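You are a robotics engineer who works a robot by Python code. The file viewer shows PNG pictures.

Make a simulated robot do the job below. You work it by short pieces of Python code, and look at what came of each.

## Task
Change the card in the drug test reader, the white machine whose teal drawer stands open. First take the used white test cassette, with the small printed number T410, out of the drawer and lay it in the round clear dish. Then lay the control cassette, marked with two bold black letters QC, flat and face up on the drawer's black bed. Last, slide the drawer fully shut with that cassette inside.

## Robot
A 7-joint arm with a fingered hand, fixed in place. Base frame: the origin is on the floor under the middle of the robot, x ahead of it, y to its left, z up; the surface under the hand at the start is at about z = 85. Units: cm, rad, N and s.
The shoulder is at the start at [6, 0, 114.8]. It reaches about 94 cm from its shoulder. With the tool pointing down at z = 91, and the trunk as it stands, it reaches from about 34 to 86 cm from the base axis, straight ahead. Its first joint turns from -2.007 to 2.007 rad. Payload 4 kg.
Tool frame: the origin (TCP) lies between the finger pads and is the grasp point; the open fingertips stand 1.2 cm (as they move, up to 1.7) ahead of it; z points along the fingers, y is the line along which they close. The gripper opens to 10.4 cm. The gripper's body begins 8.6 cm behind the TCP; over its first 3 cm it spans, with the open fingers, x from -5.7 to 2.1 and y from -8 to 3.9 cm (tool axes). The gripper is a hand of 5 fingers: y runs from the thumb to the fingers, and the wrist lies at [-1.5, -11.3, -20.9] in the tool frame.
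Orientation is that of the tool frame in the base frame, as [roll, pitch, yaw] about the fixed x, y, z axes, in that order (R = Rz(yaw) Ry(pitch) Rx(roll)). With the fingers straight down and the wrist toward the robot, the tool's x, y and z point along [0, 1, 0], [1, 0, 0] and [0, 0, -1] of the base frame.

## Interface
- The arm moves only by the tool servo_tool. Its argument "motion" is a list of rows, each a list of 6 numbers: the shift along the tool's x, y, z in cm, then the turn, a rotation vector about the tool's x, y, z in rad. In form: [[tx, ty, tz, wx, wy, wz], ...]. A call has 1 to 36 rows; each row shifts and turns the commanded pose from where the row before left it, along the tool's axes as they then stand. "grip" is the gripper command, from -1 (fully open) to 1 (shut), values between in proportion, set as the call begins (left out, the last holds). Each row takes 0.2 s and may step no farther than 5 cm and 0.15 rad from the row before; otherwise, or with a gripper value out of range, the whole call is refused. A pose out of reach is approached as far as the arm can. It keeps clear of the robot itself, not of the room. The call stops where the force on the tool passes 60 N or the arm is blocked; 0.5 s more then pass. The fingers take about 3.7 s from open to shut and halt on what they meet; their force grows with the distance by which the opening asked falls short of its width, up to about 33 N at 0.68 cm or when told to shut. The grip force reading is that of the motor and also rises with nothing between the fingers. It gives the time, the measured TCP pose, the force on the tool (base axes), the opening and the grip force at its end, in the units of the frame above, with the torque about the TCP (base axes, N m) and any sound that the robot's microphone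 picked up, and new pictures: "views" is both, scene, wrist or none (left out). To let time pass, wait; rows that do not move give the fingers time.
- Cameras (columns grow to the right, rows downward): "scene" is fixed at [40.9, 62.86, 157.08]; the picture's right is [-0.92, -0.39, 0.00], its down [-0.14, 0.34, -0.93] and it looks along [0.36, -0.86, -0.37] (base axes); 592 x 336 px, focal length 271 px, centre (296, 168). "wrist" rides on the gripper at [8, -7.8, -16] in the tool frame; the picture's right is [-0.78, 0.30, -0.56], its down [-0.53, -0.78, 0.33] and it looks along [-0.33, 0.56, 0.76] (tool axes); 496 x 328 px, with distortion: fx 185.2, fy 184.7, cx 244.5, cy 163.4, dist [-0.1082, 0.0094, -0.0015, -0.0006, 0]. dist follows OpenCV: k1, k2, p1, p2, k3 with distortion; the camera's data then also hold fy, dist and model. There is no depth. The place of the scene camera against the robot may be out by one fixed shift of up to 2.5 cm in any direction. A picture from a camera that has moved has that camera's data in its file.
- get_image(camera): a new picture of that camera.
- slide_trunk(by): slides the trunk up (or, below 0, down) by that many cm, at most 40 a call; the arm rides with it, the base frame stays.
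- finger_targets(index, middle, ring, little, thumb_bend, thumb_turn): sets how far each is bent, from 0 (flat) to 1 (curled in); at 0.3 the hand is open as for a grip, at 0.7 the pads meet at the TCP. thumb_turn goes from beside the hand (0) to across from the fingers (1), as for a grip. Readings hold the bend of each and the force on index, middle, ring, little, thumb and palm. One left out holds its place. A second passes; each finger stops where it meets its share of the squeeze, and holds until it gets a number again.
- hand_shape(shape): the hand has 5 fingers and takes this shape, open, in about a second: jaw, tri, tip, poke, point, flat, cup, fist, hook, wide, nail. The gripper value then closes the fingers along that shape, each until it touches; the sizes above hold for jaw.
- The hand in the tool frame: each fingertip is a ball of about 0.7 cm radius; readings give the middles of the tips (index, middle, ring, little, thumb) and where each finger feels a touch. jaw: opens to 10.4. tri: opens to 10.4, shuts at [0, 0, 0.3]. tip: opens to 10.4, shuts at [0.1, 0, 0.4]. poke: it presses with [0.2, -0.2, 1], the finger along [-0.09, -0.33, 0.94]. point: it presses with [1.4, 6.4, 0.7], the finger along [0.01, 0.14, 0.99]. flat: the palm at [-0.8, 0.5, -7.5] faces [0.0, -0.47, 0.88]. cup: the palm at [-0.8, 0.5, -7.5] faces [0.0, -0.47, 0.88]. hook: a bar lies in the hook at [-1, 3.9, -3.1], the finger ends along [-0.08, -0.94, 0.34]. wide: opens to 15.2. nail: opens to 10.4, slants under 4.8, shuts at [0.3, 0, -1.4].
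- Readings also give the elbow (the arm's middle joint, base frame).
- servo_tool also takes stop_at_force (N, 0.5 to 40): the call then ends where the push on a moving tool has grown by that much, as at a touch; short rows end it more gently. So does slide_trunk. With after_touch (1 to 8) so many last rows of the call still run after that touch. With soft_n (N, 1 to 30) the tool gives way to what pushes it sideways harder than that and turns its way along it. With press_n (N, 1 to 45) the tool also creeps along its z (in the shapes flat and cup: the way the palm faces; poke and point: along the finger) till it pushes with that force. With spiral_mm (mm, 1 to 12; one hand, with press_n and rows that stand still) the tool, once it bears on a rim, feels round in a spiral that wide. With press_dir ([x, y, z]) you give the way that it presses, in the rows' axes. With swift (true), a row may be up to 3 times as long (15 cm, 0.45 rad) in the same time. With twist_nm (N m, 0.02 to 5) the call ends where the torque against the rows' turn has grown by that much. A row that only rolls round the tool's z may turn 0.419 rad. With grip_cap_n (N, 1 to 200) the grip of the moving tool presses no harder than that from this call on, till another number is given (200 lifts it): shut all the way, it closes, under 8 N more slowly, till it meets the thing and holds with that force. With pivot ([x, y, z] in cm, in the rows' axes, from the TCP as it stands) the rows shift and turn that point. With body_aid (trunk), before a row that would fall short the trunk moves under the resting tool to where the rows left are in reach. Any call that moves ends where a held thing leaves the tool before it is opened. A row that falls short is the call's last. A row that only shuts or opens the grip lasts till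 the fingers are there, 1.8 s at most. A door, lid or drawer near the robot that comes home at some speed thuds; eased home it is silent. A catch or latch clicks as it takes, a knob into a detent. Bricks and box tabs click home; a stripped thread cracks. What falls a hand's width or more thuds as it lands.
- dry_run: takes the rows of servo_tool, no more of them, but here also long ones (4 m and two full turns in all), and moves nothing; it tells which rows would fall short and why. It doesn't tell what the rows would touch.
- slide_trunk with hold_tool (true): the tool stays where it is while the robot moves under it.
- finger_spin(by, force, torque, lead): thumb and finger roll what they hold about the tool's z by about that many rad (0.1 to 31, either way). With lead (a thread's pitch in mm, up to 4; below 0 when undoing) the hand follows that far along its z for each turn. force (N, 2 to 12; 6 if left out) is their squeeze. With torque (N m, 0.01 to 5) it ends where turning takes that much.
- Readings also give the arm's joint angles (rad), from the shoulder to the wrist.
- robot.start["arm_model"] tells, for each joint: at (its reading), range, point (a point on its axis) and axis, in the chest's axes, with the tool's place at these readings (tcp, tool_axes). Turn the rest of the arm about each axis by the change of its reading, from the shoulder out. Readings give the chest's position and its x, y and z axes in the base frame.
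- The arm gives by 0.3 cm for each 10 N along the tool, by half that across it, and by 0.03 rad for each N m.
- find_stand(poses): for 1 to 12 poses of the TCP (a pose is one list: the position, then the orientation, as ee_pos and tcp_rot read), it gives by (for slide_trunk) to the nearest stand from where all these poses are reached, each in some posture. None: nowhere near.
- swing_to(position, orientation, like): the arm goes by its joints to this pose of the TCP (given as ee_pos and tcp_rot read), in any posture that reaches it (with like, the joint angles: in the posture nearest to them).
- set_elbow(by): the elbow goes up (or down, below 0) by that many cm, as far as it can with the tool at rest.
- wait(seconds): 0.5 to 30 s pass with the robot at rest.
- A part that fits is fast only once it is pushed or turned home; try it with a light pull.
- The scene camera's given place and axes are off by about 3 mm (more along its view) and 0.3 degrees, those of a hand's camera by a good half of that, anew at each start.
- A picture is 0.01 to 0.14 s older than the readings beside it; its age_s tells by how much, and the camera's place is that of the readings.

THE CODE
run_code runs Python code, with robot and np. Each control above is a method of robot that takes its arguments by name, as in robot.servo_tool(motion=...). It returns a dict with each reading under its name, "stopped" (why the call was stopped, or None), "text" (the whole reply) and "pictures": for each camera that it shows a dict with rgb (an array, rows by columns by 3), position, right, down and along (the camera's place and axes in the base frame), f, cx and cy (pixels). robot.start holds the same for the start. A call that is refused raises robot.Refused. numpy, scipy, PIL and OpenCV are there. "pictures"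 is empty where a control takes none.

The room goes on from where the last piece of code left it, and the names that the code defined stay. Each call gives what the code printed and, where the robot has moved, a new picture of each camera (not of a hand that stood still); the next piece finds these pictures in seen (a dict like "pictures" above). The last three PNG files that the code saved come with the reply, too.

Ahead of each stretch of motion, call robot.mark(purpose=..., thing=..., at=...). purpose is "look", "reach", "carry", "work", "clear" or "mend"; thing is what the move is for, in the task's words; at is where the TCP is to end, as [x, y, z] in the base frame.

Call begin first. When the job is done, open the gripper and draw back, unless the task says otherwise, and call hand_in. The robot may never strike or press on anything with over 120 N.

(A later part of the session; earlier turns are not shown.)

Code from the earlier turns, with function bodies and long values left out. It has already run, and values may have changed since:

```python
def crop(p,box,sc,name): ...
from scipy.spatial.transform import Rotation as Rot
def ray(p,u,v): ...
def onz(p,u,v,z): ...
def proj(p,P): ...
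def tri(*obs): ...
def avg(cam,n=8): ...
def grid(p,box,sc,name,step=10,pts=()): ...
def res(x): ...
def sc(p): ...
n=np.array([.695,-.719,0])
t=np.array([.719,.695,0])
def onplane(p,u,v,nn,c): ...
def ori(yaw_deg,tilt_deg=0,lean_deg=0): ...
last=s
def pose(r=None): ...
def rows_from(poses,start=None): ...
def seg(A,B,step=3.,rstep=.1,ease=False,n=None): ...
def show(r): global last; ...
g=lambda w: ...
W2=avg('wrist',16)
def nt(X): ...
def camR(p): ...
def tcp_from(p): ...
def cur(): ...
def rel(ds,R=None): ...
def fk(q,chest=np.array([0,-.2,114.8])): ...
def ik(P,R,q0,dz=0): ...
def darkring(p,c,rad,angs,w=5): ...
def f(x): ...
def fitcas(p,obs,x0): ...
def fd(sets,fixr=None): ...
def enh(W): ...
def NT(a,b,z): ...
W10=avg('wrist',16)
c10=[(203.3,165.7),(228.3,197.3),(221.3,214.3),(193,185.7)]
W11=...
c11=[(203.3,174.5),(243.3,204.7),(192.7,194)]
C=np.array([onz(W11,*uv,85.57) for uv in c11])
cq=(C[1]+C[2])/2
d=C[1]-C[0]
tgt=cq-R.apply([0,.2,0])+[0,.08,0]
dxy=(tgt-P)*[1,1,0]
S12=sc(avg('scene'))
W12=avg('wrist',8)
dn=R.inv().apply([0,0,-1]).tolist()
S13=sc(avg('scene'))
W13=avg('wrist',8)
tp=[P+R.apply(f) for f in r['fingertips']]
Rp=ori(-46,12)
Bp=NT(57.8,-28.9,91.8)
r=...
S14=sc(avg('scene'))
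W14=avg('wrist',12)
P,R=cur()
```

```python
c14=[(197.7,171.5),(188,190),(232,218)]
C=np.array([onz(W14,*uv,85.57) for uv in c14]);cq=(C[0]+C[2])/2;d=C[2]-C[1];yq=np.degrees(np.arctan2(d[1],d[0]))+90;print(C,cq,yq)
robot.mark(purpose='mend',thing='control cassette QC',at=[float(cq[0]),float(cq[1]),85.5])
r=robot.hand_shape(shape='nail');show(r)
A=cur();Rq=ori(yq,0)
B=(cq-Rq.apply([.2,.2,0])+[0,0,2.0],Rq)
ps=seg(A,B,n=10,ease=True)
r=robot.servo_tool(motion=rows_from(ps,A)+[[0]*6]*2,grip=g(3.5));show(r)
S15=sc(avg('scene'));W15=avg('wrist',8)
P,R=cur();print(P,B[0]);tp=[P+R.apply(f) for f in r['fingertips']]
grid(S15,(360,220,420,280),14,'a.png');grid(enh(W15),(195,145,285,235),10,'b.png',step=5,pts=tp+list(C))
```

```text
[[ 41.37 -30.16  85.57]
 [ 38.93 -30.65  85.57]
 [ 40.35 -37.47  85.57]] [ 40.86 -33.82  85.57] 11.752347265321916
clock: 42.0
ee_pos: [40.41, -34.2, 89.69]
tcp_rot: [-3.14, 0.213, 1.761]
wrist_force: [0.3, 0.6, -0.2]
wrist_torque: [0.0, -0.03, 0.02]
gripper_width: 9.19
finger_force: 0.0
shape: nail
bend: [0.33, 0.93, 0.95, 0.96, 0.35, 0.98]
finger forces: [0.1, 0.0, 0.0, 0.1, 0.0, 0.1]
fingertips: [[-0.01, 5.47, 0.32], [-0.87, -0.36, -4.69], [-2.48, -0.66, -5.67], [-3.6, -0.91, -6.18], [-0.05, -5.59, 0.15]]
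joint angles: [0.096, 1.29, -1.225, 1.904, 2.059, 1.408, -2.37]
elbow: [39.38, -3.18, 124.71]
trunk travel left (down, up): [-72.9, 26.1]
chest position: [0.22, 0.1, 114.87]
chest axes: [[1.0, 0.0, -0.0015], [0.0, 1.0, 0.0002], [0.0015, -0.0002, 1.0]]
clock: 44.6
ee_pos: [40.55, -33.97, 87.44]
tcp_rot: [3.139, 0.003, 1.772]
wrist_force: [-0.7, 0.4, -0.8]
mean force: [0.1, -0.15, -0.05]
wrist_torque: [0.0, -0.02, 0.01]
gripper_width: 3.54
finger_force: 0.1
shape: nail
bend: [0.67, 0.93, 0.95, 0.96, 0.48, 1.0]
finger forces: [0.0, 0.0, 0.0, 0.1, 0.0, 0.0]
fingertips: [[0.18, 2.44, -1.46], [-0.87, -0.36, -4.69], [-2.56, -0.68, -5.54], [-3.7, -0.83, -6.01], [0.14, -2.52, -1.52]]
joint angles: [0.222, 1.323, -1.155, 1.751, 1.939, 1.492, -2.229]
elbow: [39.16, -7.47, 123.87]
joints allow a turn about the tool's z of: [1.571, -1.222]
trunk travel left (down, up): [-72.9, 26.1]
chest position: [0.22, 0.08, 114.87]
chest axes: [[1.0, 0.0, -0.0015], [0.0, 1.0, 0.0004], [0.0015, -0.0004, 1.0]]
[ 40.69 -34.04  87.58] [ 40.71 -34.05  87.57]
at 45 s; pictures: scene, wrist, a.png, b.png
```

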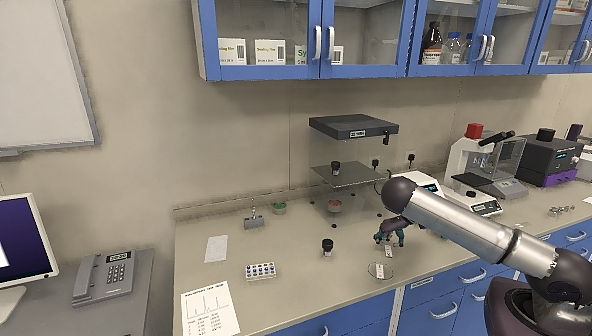

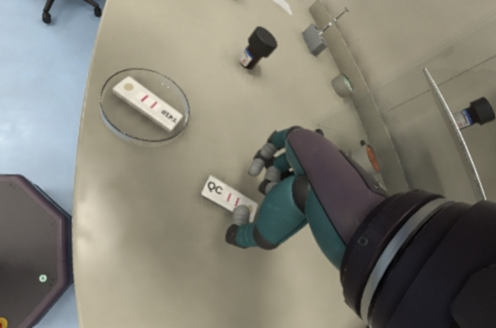

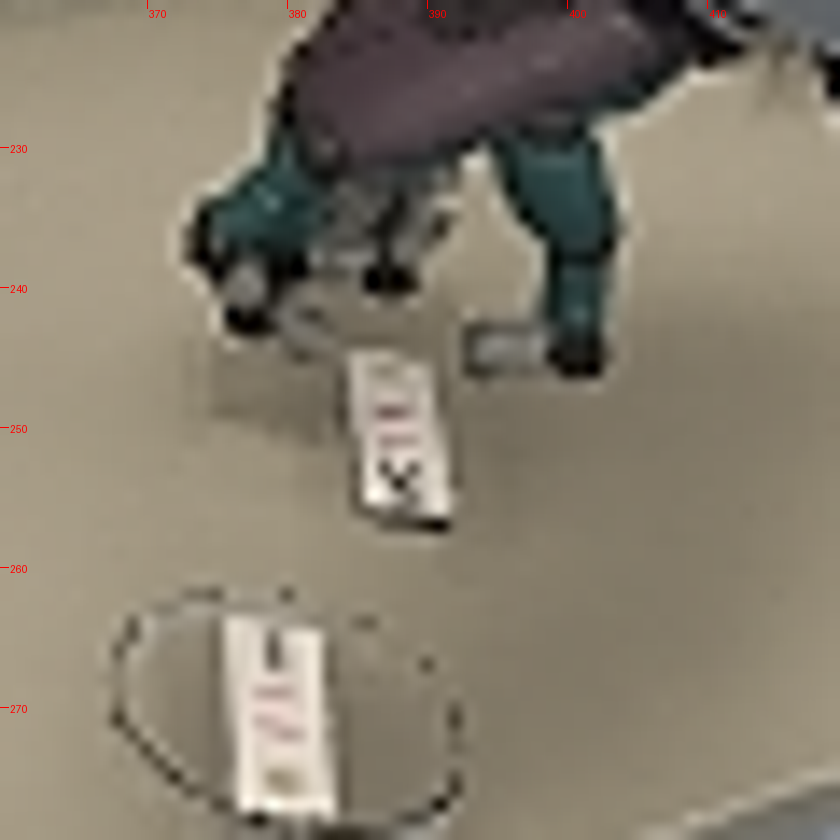

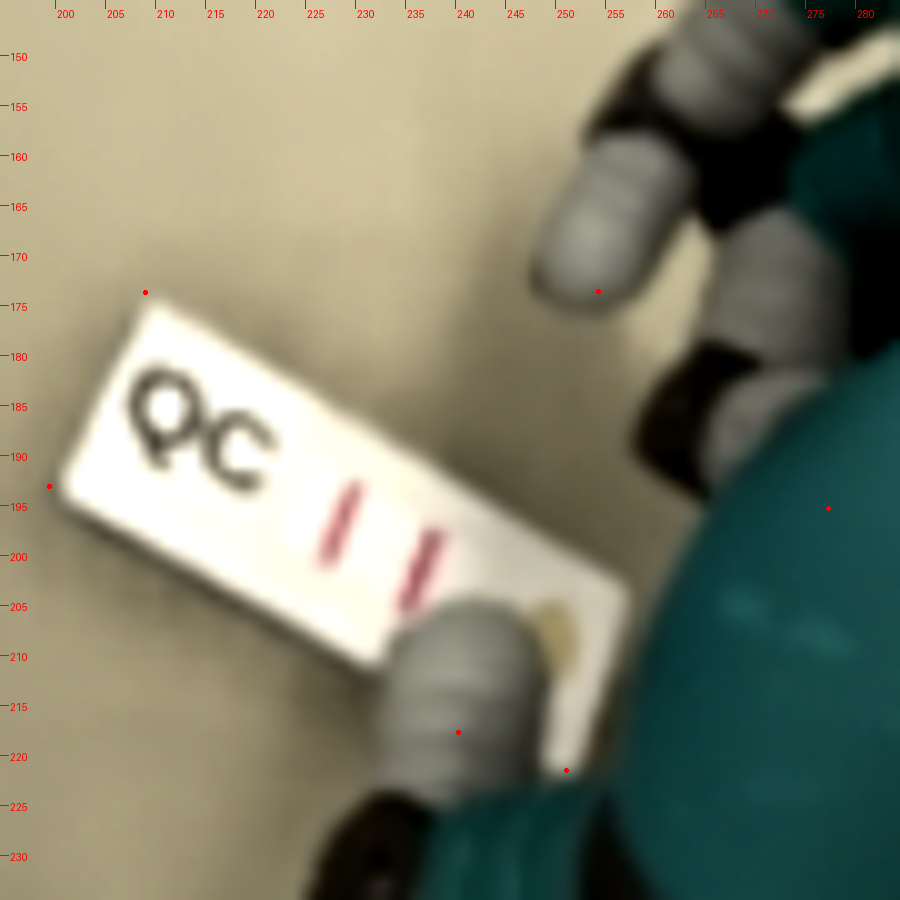

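```python
A=cur()
for yaw in (44,20,-90,-136):
    K=[A,(A[0]+[-3,-3,6],A[1]),(NT(57.5,-29,94),ori(yaw,0)),(NT(57.5,-29,86.6),ori(yaw,0))];ps=[];q=np.array(last['joint angles'])
    for a,b in zip(K[:-1],K[1:]): ps+=seg(a,b,step=3,rstep=.12)
    for P,R in ps:q,e=ik(P,R,q)
    print(yaw,robot.dry_run(motion=rows_from(ps,A))['text'].split('\n')[0],q,fk(q)[2][3])
robot.mark(purpose='mend',thing='control cassette QC',at=[40.7,-34.05,84.4])
r=robot.servo_tool(motion=rel([[0,0,-.5]]*5+[[0,0,-.25]]),stop_at_force=3);show(r)
r=robot.servo_tool(motion=[[0]*6]*5,press_n=3);show(r);print(cur()[0])
if r['mean force'][2]>1.2 or r['wrist_force'][2]>2:
    r=robot.servo_tool(motion=[[0]*6]*5,grip=1,grip_cap_n=5,press_n=3);show(r)
S16=sc(avg('scene'));W16=avg('wrist',8)
P,R=cur();print(P);tp=[P+R.apply(f) for f in r['fingertips']]
grid(S16,(360,220,420,280),14,'a.png');grid(enh(W16),(205,135,295,250),9,'b.png',step=5,pts=tp)
```

```text
44 would fall short: row 14, 17 (row 14: joint 4 at its end (1 is at the shoulder); short by 0.9 cm and 0.017 rad; no clear posture reaches the last pose from here; it does with the tool turned by [-0.367, 0.367, 0.0] rad about the base axes; with body_aid the robot looks for a place from which the rows are in reach) [ 1.47  1.67 -1.2   0.03  1.71  1.86 -2.22] [  9.43 -34.79 111.48]
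20 every row is in reach [ 1.26  1.58 -1.19  0.57  1.78  1.73 -2.16] [ 16.67 -33.42 114.72]
-90 every row is in reach [ 0.63  1.5  -1.28  1.47  1.91  0.76 -0.75] [ 33.99 -20.8  117.27]
-136 every row is in reach [ 0.57  1.71 -1.53  1.25  1.3   0.96  0.68] [ 35.1  -18.79 110.18]
clock: 46.3
ee_pos: [40.56, -34.0, 84.74]
tcp_rot: [3.139, 0.003, 1.772]
wrist_force: [0.1, -0.5, -0.1]
wrist_torque: [0.0, 0.03, 0.02]
gripper_width: 3.54
finger_force: 0.0
shape: nail
bend: [0.67, 0.93, 0.95, 0.96, 0.48, 1.0]
finger forces: [0.0, 0.0, 0.0, 0.1, 0.0, 0.1]
fingertips: [[0.18, 2.44, -1.46], [-0.87, -0.36, -4.69], [-2.56, -0.68, -5.54], [-3.7, -0.83, -6.01], [0.14, -2.52, -1.52]]
joint angles: [0.239, 1.377, -1.117, 1.73, 1.988, 1.473, -2.257]
elbow: [39.21, -8.22, 121.61]
joints allow a turn about the tool's z of: [6.283, -1.396]
trunk travel left (down, up): [-72.9, 26.1]
chest position: [0.2, -0.05, 114.9]
chest axes: [[1.0, 0.0, -0.0015], [0.0, 1.0, 0.0005], [0.0015, -0.0005, 1.0]]
clock: 47.5
ee_pos: [40.62, -34.11, 84.31]
tcp_rot: [3.139, 0.003, 1.772]
wrist_force: [1.2, 0.6, 2.5]
mean force: [0.14, 0.15, 0.2]
wrist_torque: [0.01, -0.01, -0.03]
gripper_width: 3.58
finger_force: 0.1
shape: nail
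bend: [0.67, 0.93, 0.95, 0.96, 0.48, 1.0]
finger forces: [1.7, 0.1, 0.1, 0.0, 0.0, 0.0]
fingertips: [[0.18, 2.44, -1.46], [-0.87, -0.36, -4.69], [-2.56, -0.68, -5.54], [-3.7, -0.83, -6.01], [0.14, -2.52, -1.52]]
touch: [[0.67, 2.16, -0.58], -, -, -, -]
joint angles: [0.243, 1.382, -1.108, 1.726, 1.995, 1.47, -2.262]
elbow: [39.27, -8.53, 121.55]
joints allow a turn about the tool's z of: [6.283, -1.222]
trunk travel left (down, up): [-72.9, 26.1]
chest position: [0.19, -0.04, 114.9]
chest axes: [[1.0, 0.0, -0.0015], [0.0, 1.0, 0.0004], [0.0015, -0.0004, 1.0]]
[ 40.55 -34.11  84.37]
clock: 49.8
ee_pos: [40.57, -34.11, 84.29]
tcp_rot: [3.139, 0.003, 1.772]
wrist_force: [-0.8, 0.5, 3.2]
mean force: [-1.0, 0.25, 3.39]
wrist_torque: [0.03, -0.02, -0.01]
gripper_width: 2.0
finger_force: 4.6
shape: nail
bend: [0.72, 1.0, 1.0, 1.0, 0.5, 1.0]
finger forces: [8.5, 0.0, 0.0, 0.1, 8.1, 0.0]
fingertips: [[0.36, 1.72, -1.36], [-0.91, -0.26, -5.7], [-2.5, -0.59, -6.32], [-3.62, -0.54, -6.84], [0.33, -1.87, -1.51]]
touch: [[0.2, 1.19, -0.98], -, -, -, [0.16, -1.34, -1.27]]
joint angles: [0.244, 1.382, -1.107, 1.726, 1.993, 1.468, -2.26]
elbow: [39.27, -8.53, 121.55]
joints allow a turn about the tool's z of: [6.283, -1.396]
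trunk travel left (down, up): [-72.9, 26.1]
chest position: [0.16, -0.03, 114.9]
chest axes: [[1.0, 0.0, -0.0012], [0.0, 1.0, 0.0003], [0.0012, -0.0003, 1.0]]
[ 40.5  -34.11  84.35]
at 50 s; pictures: scene, wrist, a.png, b.png
```

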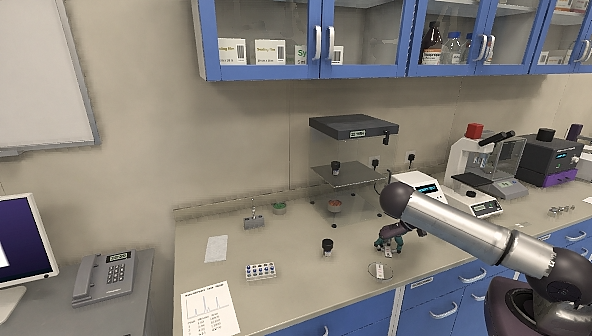

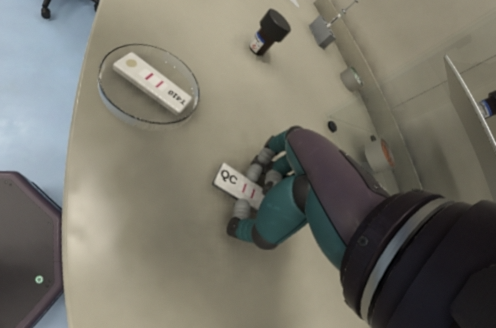

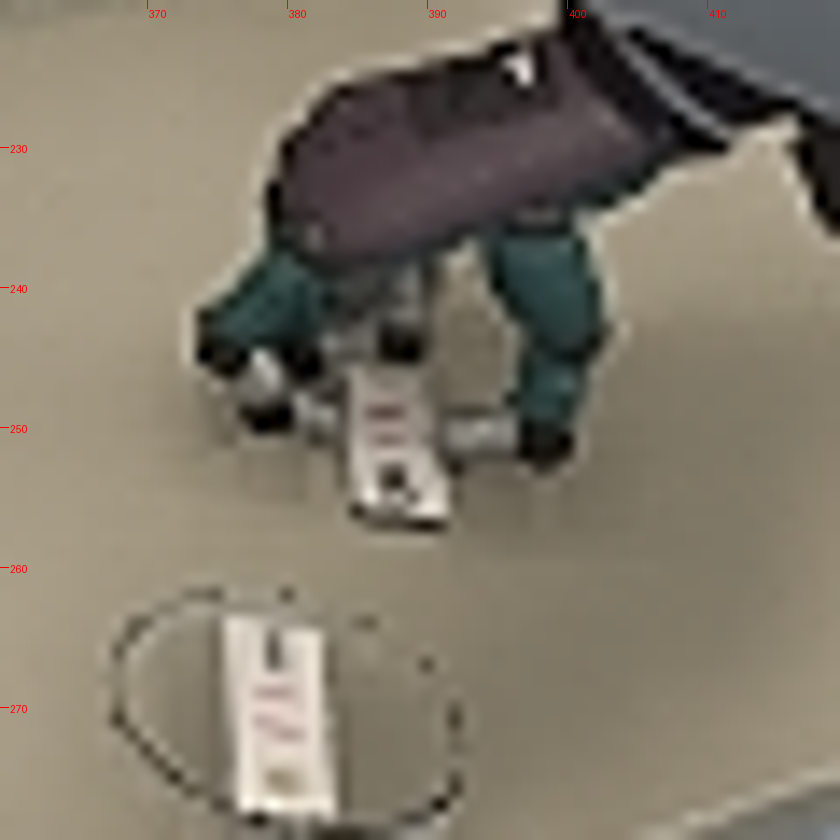

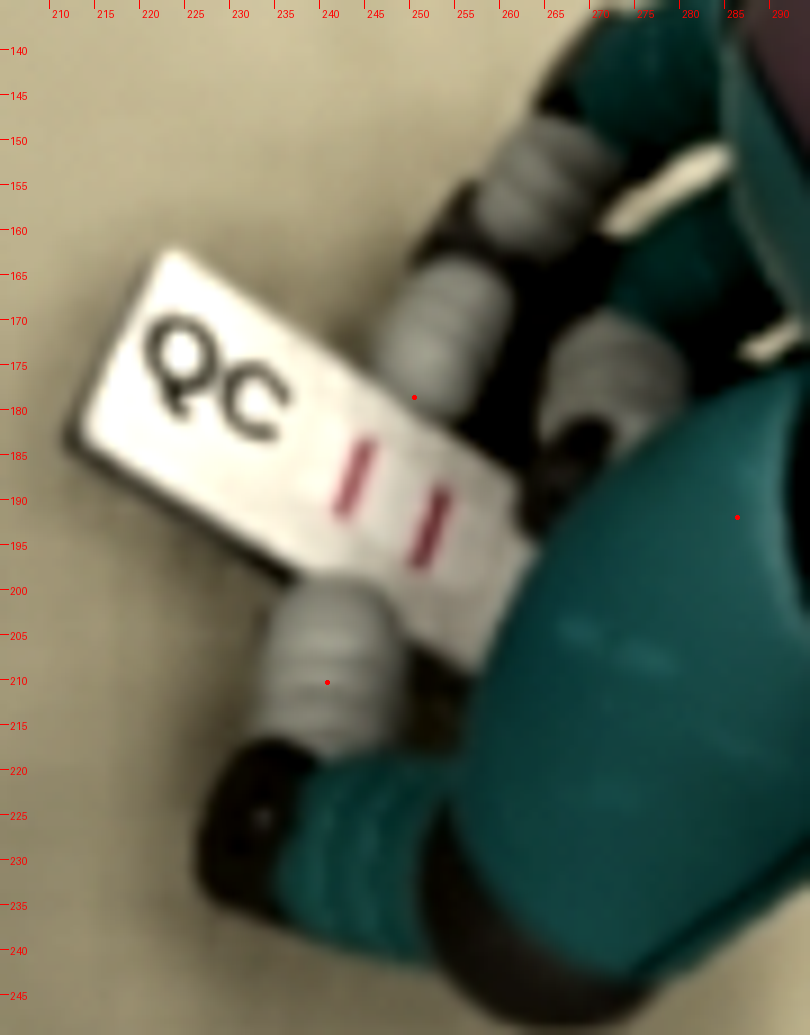

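```python
robot.mark(purpose='carry',thing='control cassette QC',at=NT(58,-28.9,86.8).tolist())
r=robot.servo_tool(motion=rel([[0,0,.5]]+[[0,0,.8]]*3));show(r)
S17=sc(avg('scene'));W17=avg('wrist',8)
P,R=cur();print(P);tp=[P+R.apply(f) for f in r['fingertips']]
grid(S17,(360,215,420,275),14,'a.png');grid(enh(W17),(205,135,295,250),9,'b.png',step=5,pts=tp)
P16,R16=tcp_from(W16);xa=R16.apply([1,0,0])
for nm,uv in [('idx PIP',(373.3,243.5)),('idx DIP',(376.5,249)),('idx tip',(384,249.5)),('th tip',(390.8,250.5)),('th IP',(400.5,251)),('th MCP',(402.7,242.5))]:
    print(nm,R16.inv().apply(onplane(S16,*uv,xa,P16@xa+.3)-P16))
```

```text
clock: 51.1
ee_pos: [40.54, -34.2, 87.19]
tcp_rot: [3.139, 0.003, 1.772]
wrist_force: [-0.9, 0.9, -0.3]
wrist_torque: [0.01, -0.03, -0.01]
gripper_width: 1.95
finger_force: 5.0
shape: nail
bend: [0.72, 1.0, 1.0, 1.0, 0.5, 1.0]
finger forces: [5.6, 0.0, 0.0, 0.1, 5.6, 0.0]
fingertips: [[0.4, 1.7, -1.27], [-0.91, -0.26, -5.7], [-2.46, -0.54, -6.39], [-3.62, -0.54, -6.84], [0.33, -1.87, -1.51]]
touch: [[0.24, 1.22, -1.26], -, -, -, [0.2, -1.3, -1.36]]
joint angles: [0.229, 1.326, -1.143, 1.749, 1.941, 1.485, -2.238]
elbow: [39.1, -7.97, 123.62]
joints allow a turn about the tool's z of: [1.571, -1.222]
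trunk travel left (down, up): [-73.0, 26.0]
chest position: [0.19, -0.05, 114.89]
chest axes: [[1.0, 0.0, -0.0015], [0.0, 1.0, 0.0004], [0.0015, -0.0004, 1.0]]
[ 40.55 -34.09  87.09]
idx PIP [ 0.3   6.26 -3.71]
idx DIP [ 0.3   4.78 -1.28]
idx tip [ 0.3   1.93 -1.5 ]
th tip [ 0.3  -0.67 -1.43]
th IP [ 0.3  -4.26 -1.76]
th MCP [ 0.3  -4.53 -5.83]
at 51 s; pictures: scene, wrist, a.png, b.png
```

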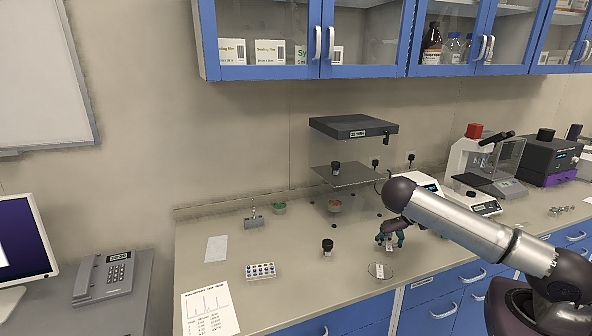

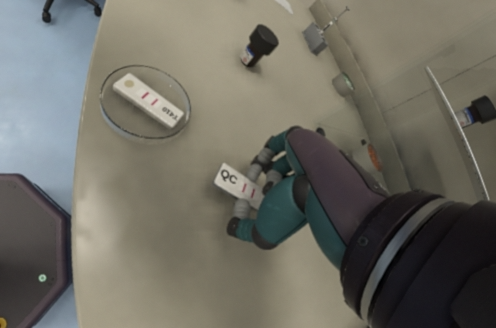

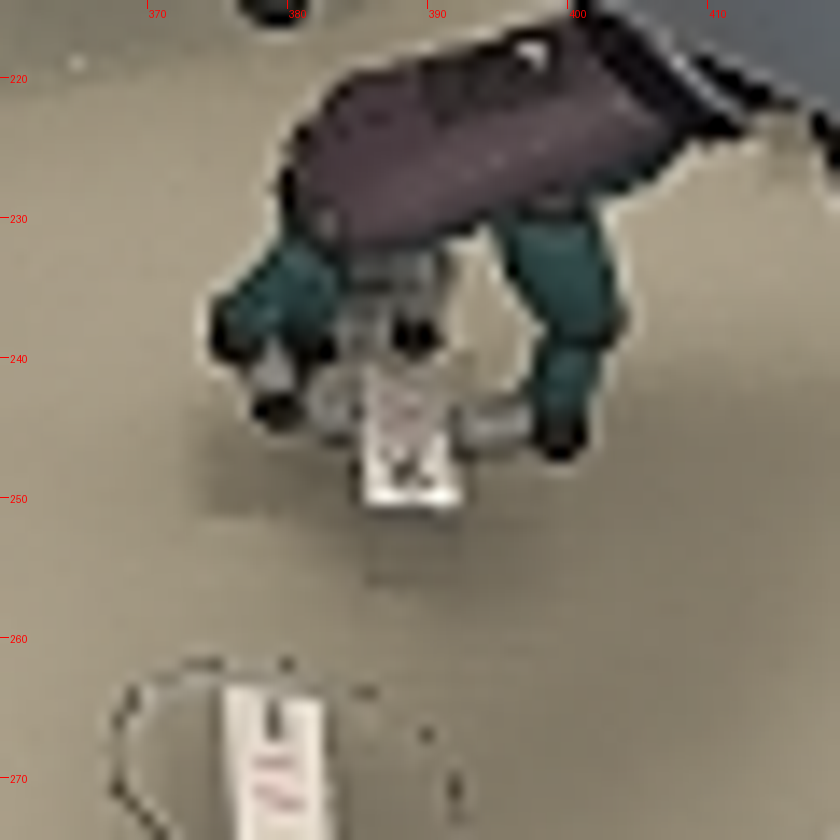

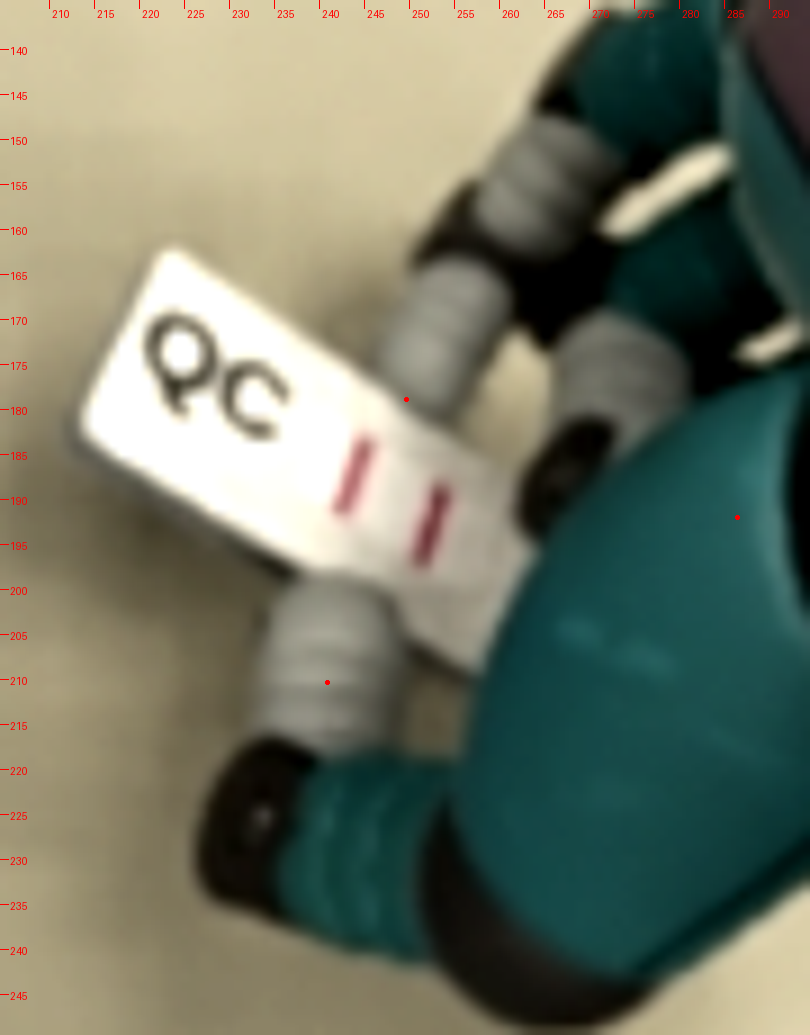

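```python
Rp=ori(-98,0);Bp=NT(57.6,-28.9,90.3)
A=cur();N=26
cps=[A[0],A[0]+[-3,-4,7],Bp+4*t+[0,0,4.5],Bp];rv=(A[1].inv()*Rp).as_rotvec();ps=[]
for k in np.arange(1,N+1)/N:
    ps.append(((1-k)**3*cps[0]+3*k*(1-k)**2*cps[1]+3*k*k*(1-k)*cps[2]+k**3*cps[3],A[1]*Rot.from_rotvec(rv*(3*k*k-2*k**3))))
dr=robot.dry_run(motion=rows_from(ps+[(Bp-[0,0,4],Rp)],A));print(dr['text'])
if 'every row' in dr['text']:
    robot.mark(purpose='carry',thing='control cassette QC',at=NT(57.6,-28.9,86.85).tolist())
    r=robot.servo_tool(motion=rows_from(ps,A));show(r)
S18=sc(avg('scene'));W18=avg('wrist',12)
P,R=cur();print(P,nt(P))
grid(S18,(400,170,500,250),10,'a.png');grid(W18,(130,70,380,328),4,'b.png',pts=[NT(a,b,87.5) for a in (52.2,57.8,63.9) for b in (-21,-28.9,-36.8)])
```

```text
every row is in reach
fingertips at the last pose, as now bent (base frame): [[19.4, -63.3, 87.6], [18.5, -61.2, 92.0], [17.0, -60.7, 92.7], [15.9, -60.5, 93.2], [19.9, -59.7, 87.8]]
clock: 57.1
ee_pos: [19.5, -61.7, 90.11]
tcp_rot: [-3.136, 0.002, -0.132]
wrist_force: [-0.3, -0.5, -0.5]
wrist_torque: [0.0, 0.03, 0.04]
gripper_width: 1.94
finger_force: 4.7
shape: nail
bend: [0.72, 1.0, 1.0, 1.0, 0.5, 1.0]
finger forces: [5.6, 0.1, 0.0, 0.1, 5.6, 0.0]
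fingertips: [[0.4, 1.7, -1.27], [-0.91, -0.26, -5.7], [-2.51, -0.45, -6.41], [-3.69, -0.6, -6.95], [0.24, -1.91, -1.47]]
touch: [[0.11, 1.26, -1.24], -, -, -, [0.15, -1.29, -1.33]]
joint angles: [0.607, 1.44, -1.316, 1.461, 1.696, 0.742, -0.485]
elbow: [34.67, -19.54, 119.4]
joints allow a turn about the tool's z of: [1.92, -2.269]
trunk travel left (down, up): [-73.0, 26.0]
chest position: [0.17, -0.14, 114.91]
chest axes: [[1.0, 0.0, -0.0011], [0.0, 1.0, 0.0012], [0.0011, -0.0012, 1.0]]
[ 19.36 -61.85  90.29] [ 57.92 -29.07  90.29]
at 57 s; pictures: scene, wrist, a.png, b.png
```

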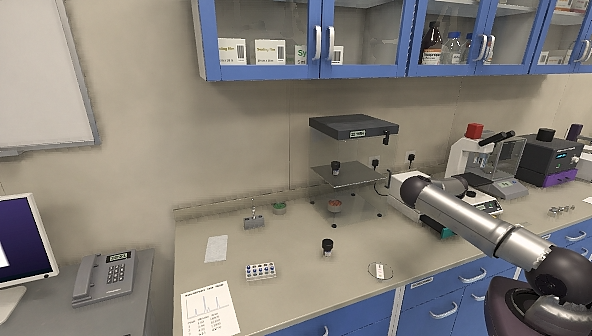

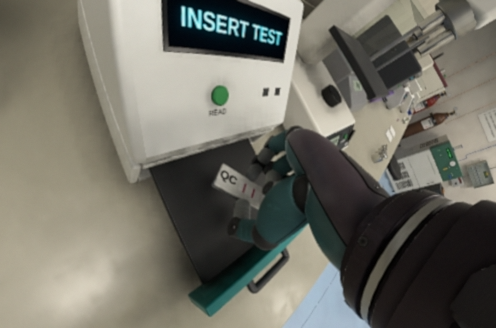

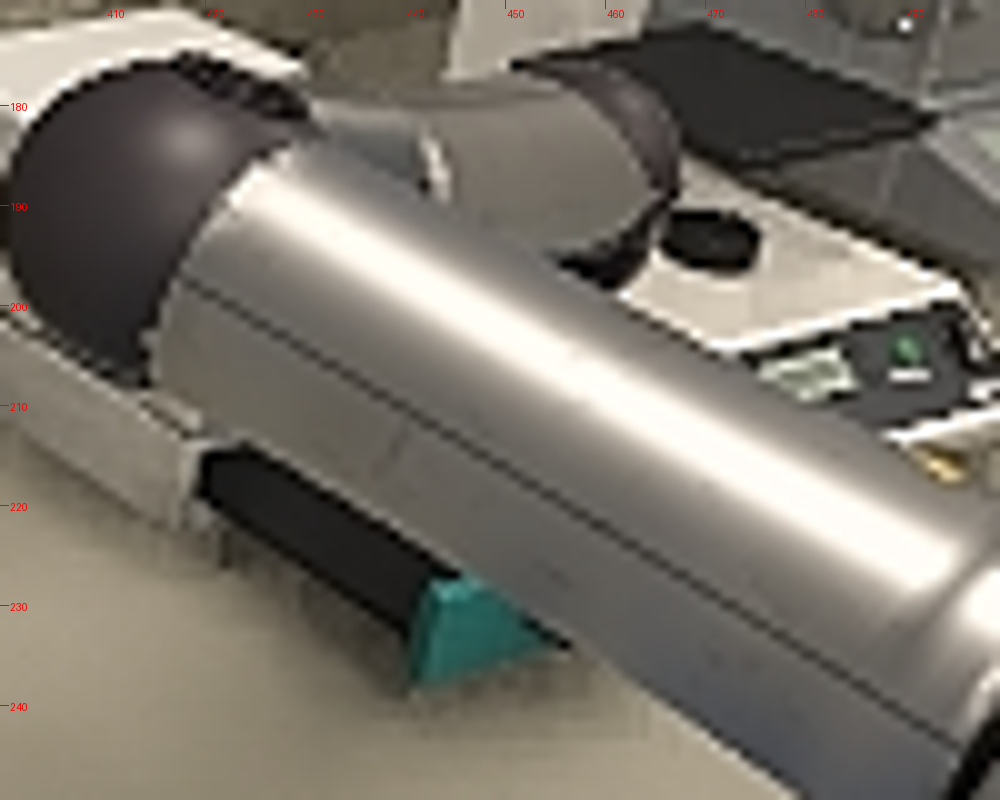

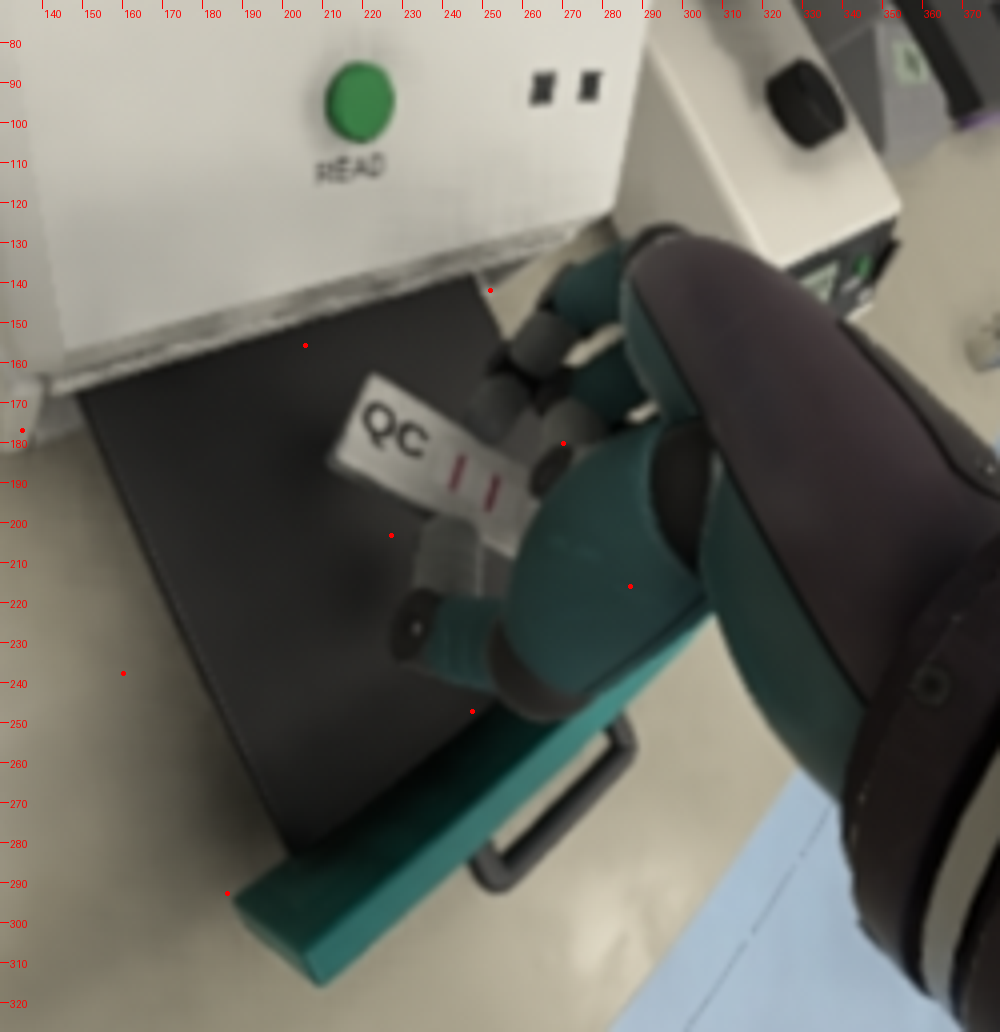

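```python
robot.mark(purpose='carry',thing='control cassette QC',at=NT(57.65,-29.05,86.85).tolist())
r=robot.servo_tool(motion=rel([-.12*n+[0,0,-.48]]*2+[[0,0,-.5]]*3+[[0,0,-.3],[0,0,-.2]]+[[0,0,-.11]]*10),stop_at_force=2.5);show(r)
S19=sc(avg('scene'));W19=avg('wrist',12)
P,R=cur();print(P,nt(P))
def bright(W):
    We=dict(W);We['rgb']=(255*(W['rgb']/255.)**.6).astype(np.uint8);return We
grid(bright(W19),(140,110,330,310),5,'b.png')
```

```text
clock: 60.3
ee_pos: [19.21, -61.35, 86.98]
tcp_rot: [-3.136, 0.002, -0.132]
wrist_force: [-0.7, -1.3, 0.9]
wrist_torque: [0.01, -0.01, -0.01]
gripper_width: 1.98
finger_force: 4.6
shape: nail
bend: [0.72, 1.0, 1.0, 1.0, 0.5, 1.0]
finger forces: [6.7, 0.0, 0.0, 0.0, 5.7, 0.0]
fingertips: [[0.4, 1.7, -1.27], [-0.91, -0.26, -5.7], [-2.51, -0.45, -6.41], [-3.69, -0.6, -6.95], [0.24, -1.91, -1.47]]
touch: [[0.21, 1.23, -1.14], -, -, -, [0.25, -1.33, -1.38]]
joint angles: [0.614, 1.485, -1.272, 1.461, 1.763, 0.698, -0.524]
elbow: [34.15, -20.16, 117.66]
joints allow a turn about the tool's z of: [1.92, -2.269]
trunk travel left (down, up): [-72.9, 26.1]
chest position: [0.14, -0.14, 114.82]
chest axes: [[1.0, -0.0001, -0.001], [0.0001, 1.0, 0.0011], [0.001, -0.0011, 1.0]]
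stopped in row 13: the force on the tool changed by as much as was asked; the commanded pose now lies on the row's line, as far along as the tool got
[ 19.18 -61.51  87.04] [ 57.56 -28.95  87.04]
at 60 s; pictures: scene, wrist, b.png
```

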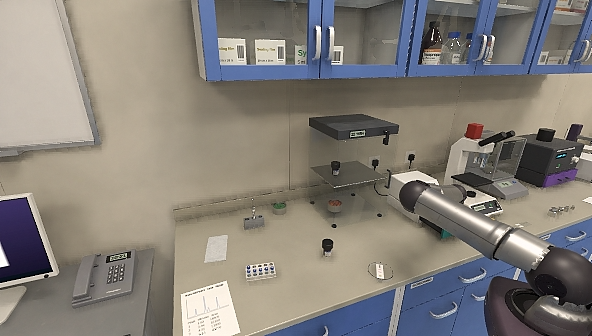

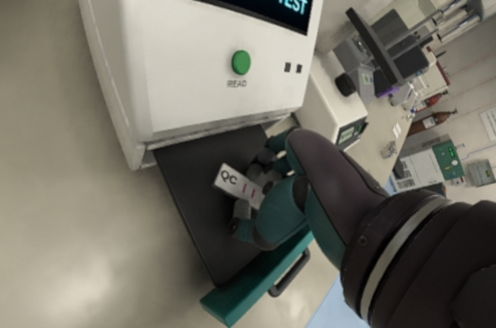

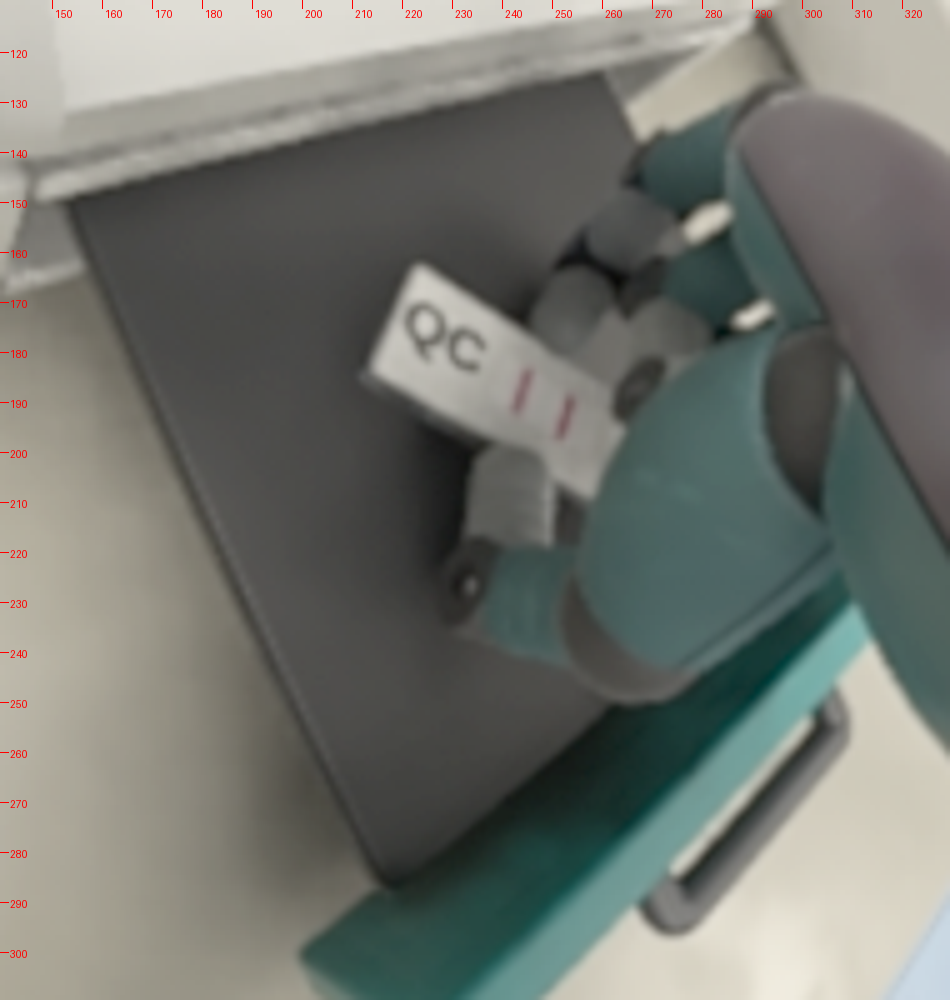

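```python
robot.mark(purpose='clear',thing='control cassette QC',at=NT(57.3,-28.95,91.5).tolist())
r=robot.servo_tool(motion=rel([[0,0,0]]*4+[[0,0,.1],[0,0,.4],[0,0,.8],[0,0,1.1],-.1*n+[0,0,1.1],-.2*n+[0,0,1.0]]),grip=g(3.6));show(r)
S20=sc(avg('scene'));W20=avg('wrist',12)
P,R=cur();print(P,nt(P))
grid(bright(W20),(130,120,330,325),5,'b.png')
for nm,a,b,c in [('hl',(119.5,230),(253.5,288.5),(274,293)),('hr',(130.5,280.5),(286,255),(307,254)),('ftl outer',(146.5,168),(209.5,315.5),None),('ftl inner',(154,167.3),(206,306),(223,318))]:
    ob=[(W2,*a),(W18,*b)]+([(W19,*c)] if c and nm[0]=='h' else []);X,e=tri(*ob);print(nm,X,nt(X),np.abs(e).max())
E=[onz(W19,*uv,87.6) for uv in [(152.5,150),(211,281)]];d=E[0]-E[1];print('axis',np.degrees(np.arctan2(d[1],d[0])),nt(E[0]),nt(E[1]))
E=[onz(W2,*uv,87.7) for uv in [(217,161),(157,175)]];d=E[0]-E[1];print('axis',np.degrees(np.arctan2(d[1],d[0])),nt(E[0]),nt(E[1]))
P15,R15=tcp_from(W15);xa=R15.apply([1,0,0])
for nm,uv in [('idx PIP',(372.7,237)),('idx DIP',(375.4,241.8)),('th tip end',(392.7,244.3)),('th IP',(402.7,244.7))]:
    print(nm,R15.inv().apply(onplane(S15,*uv,xa,P15@xa+.3)-P15))
```

```text
clock: 63.5
ee_pos: [18.98, -61.07, 91.43]
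tcp_rot: [-3.136, 0.002, -0.132]
wrist_force: [-0.3, 0.0, 0.0]
wrist_torque: [0.02, -0.01, 0.01]
gripper_width: 3.61
finger_force: 0.0
shape: nail
bend: [0.67, 0.93, 0.95, 0.96, 0.46, 1.0]
finger forces: [0.0, 0.1, 0.1, 0.1, 0.0, 0.0]
fingertips: [[0.22, 2.5, -1.38], [-0.87, -0.36, -4.67], [-2.46, -0.76, -5.59], [-3.76, -0.84, -6.24], [0.09, -2.59, -1.51]]
joint angles: [0.595, 1.414, -1.33, 1.492, 1.689, 0.759, -0.503]
elbow: [34.72, -19.5, 120.17]
joints allow a turn about the tool's z of: [1.92, -2.443]
trunk travel left (down, up): [-72.9, 26.1]
chest position: [0.15, -0.14, 114.84]
chest axes: [[1.0, 0.0, -0.0011], [0.0, 1.0, 0.0011], [0.0011, -0.0011, 1.0]]
[ 18.97 -61.19  91.38] [ 57.18 -28.89  91.38]
hl [ 14.71 -53.35  88.54] [ 48.58 -26.51  88.54] 0.32361278471696836
hr [ 10.64 -57.55  88.54] [ 48.77 -32.35  88.54] 0.38480389659433745
ftl outer [ 20.28 -50.95  90.54] [ 50.72 -20.83  90.54] 0.31581932267164875
ftl inner [ 20.8  -51.59  90.53] [ 51.55 -20.9   90.53] 0.33422794774583126
axis -45.6395267473674 [ 64.54 -22.36  87.6 ] [ 52.72 -22.43  87.6 ]
axis -44.802474947478686 [ 66.1  -21.55  87.7 ] [ 53.91 -21.8   87.7 ]
idx PIP [ 0.3   6.61 -3.52]
idx DIP [ 0.3   5.36 -1.43]
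th tip end [ 0.3  -1.19 -1.24]
th IP [ 0.3  -4.85 -1.61]
at 64 s; pictures: scene, wrist, b.png
```

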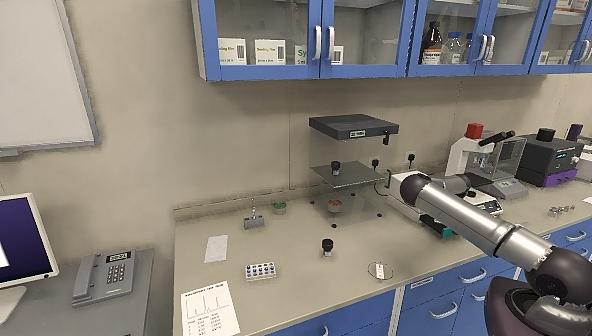

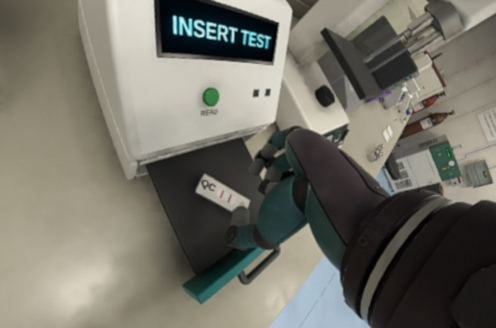

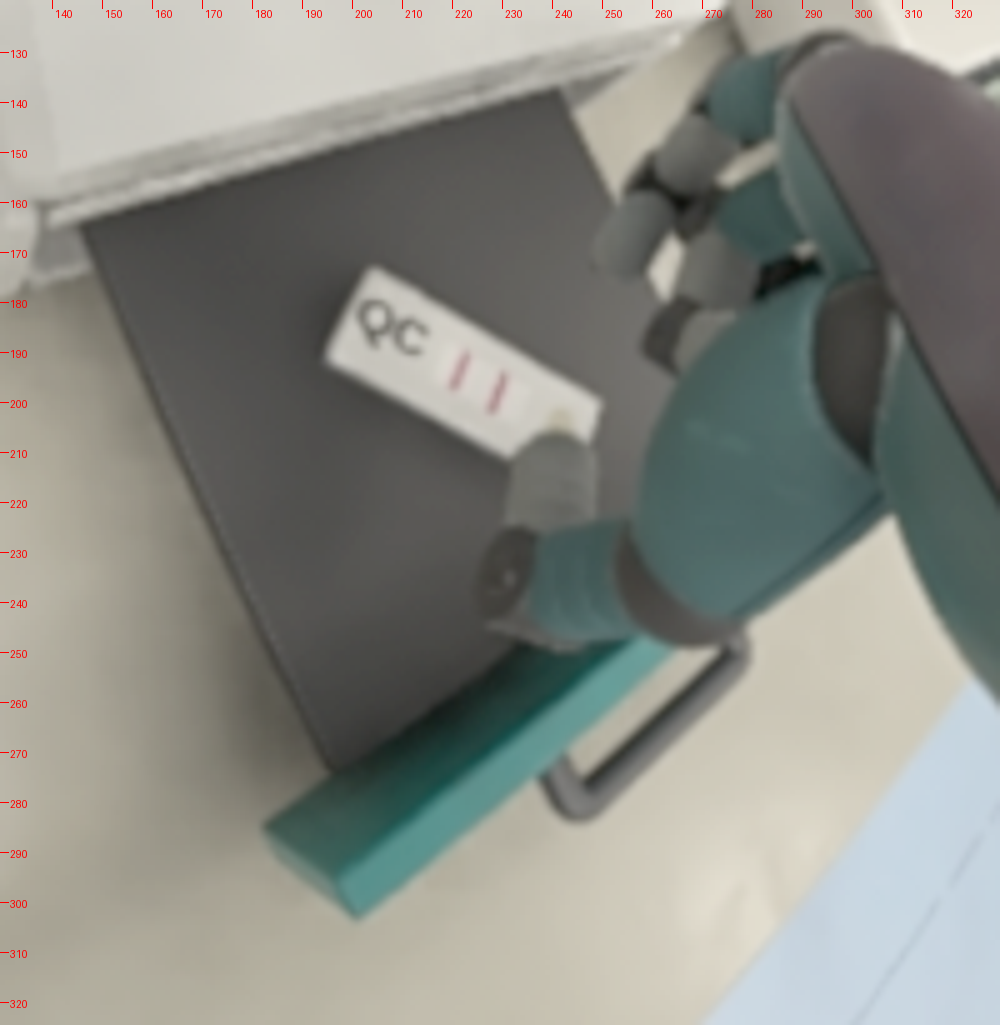

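```python
from scipy.interpolate import PchipInterpolator
A=cur();Rh=ori(-52,0)
wp=np.array([A[0],NT(53,-29,92.2),NT(47,-29.2,92.0),NT(43.2,-29.3,90.5),NT(42.0,-29.3,88.3),NT(42.0,-29.3,86.5)])
sd=np.r_[0,np.cumsum(np.linalg.norm(np.diff(wp,axis=0),axis=1))];sp=PchipInterpolator(sd/sd[-1],wp)
N=14;rv=(A[1].inv()*Rh).as_rotvec();ps=[]
for k in np.arange(1,N+1)/N:
    e=.4*k+.6*(3*k*k-2*k**3);ps.append((sp(e),A[1]*Rot.from_rotvec(rv*e)))
dr=robot.dry_run(motion=rows_from(ps+seg(ps[-1],(NT(56.5,-29.2,86.5),Rh)),A));print(dr['text'])
if 'every row' in dr['text']:
    robot.mark(purpose='reach',thing='teal drawer',at=wp[-1].tolist())
    r=robot.servo_tool(motion=rows_from(ps,A),grip_cap_n=200);show(r)
S21=sc(avg('scene'));W21=avg('wrist',12)
P,R=cur();print(P,nt(P))
grid(S21,(400,170,500,250),10,'a.png');grid(bright(W21),(130,40,380,260),4.5,'b.png',pts=[NT(48.65,b,88.2) for b in (-26.4,-29.4,-32.35)]+[P+R.apply([.4,4,-1.55])])
```

```text
every row is in reach
fingertips at the last pose, as now bent (base frame): [[20.0, -62.8, 87.9], [17.4, -61.1, 91.2], [15.9, -61.9, 92.0], [14.9, -62.5, 92.7], [16.8, -58.8, 88.0]]
clock: 67.0
ee_pos: [8.1, -50.49, 86.54]
tcp_rot: [3.141, 0.001, 0.661]
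wrist_force: [-0.7, -0.3, 0.1]
wrist_torque: [-0.01, 0.0, -0.01]
gripper_width: 3.61
finger_force: 0.1
shape: nail
bend: [0.67, 0.93, 0.95, 0.96, 0.46, 1.0]
finger forces: [0.0, 0.1, 0.1, 0.1, 0.0, 0.0]
fingertips: [[0.22, 2.5, -1.38], [-0.87, -0.36, -4.67], [-2.46, -0.76, -5.59], [-3.76, -0.84, -6.24], [0.09, -2.59, -1.51]]
joint angles: [0.878, 1.386, -1.194, 1.805, 2.129, 1.332, -1.934]
elbow: [27.93, -26.03, 121.09]
joints allow a turn about the tool's z of: [1.222, -1.745]
trunk travel left (down, up): [-72.9, 26.1]
chest position: [0.06, -0.15, 114.9]
chest axes: [[1.0, 0.0, -0.0005], [0.0, 1.0, 0.0011], [0.0005, -0.0011, 1.0]]
[  8.09 -50.63  86.43] [ 42.02 -29.37  86.43]
at 67 s; pictures: scene, wrist, a.png, b.png
```

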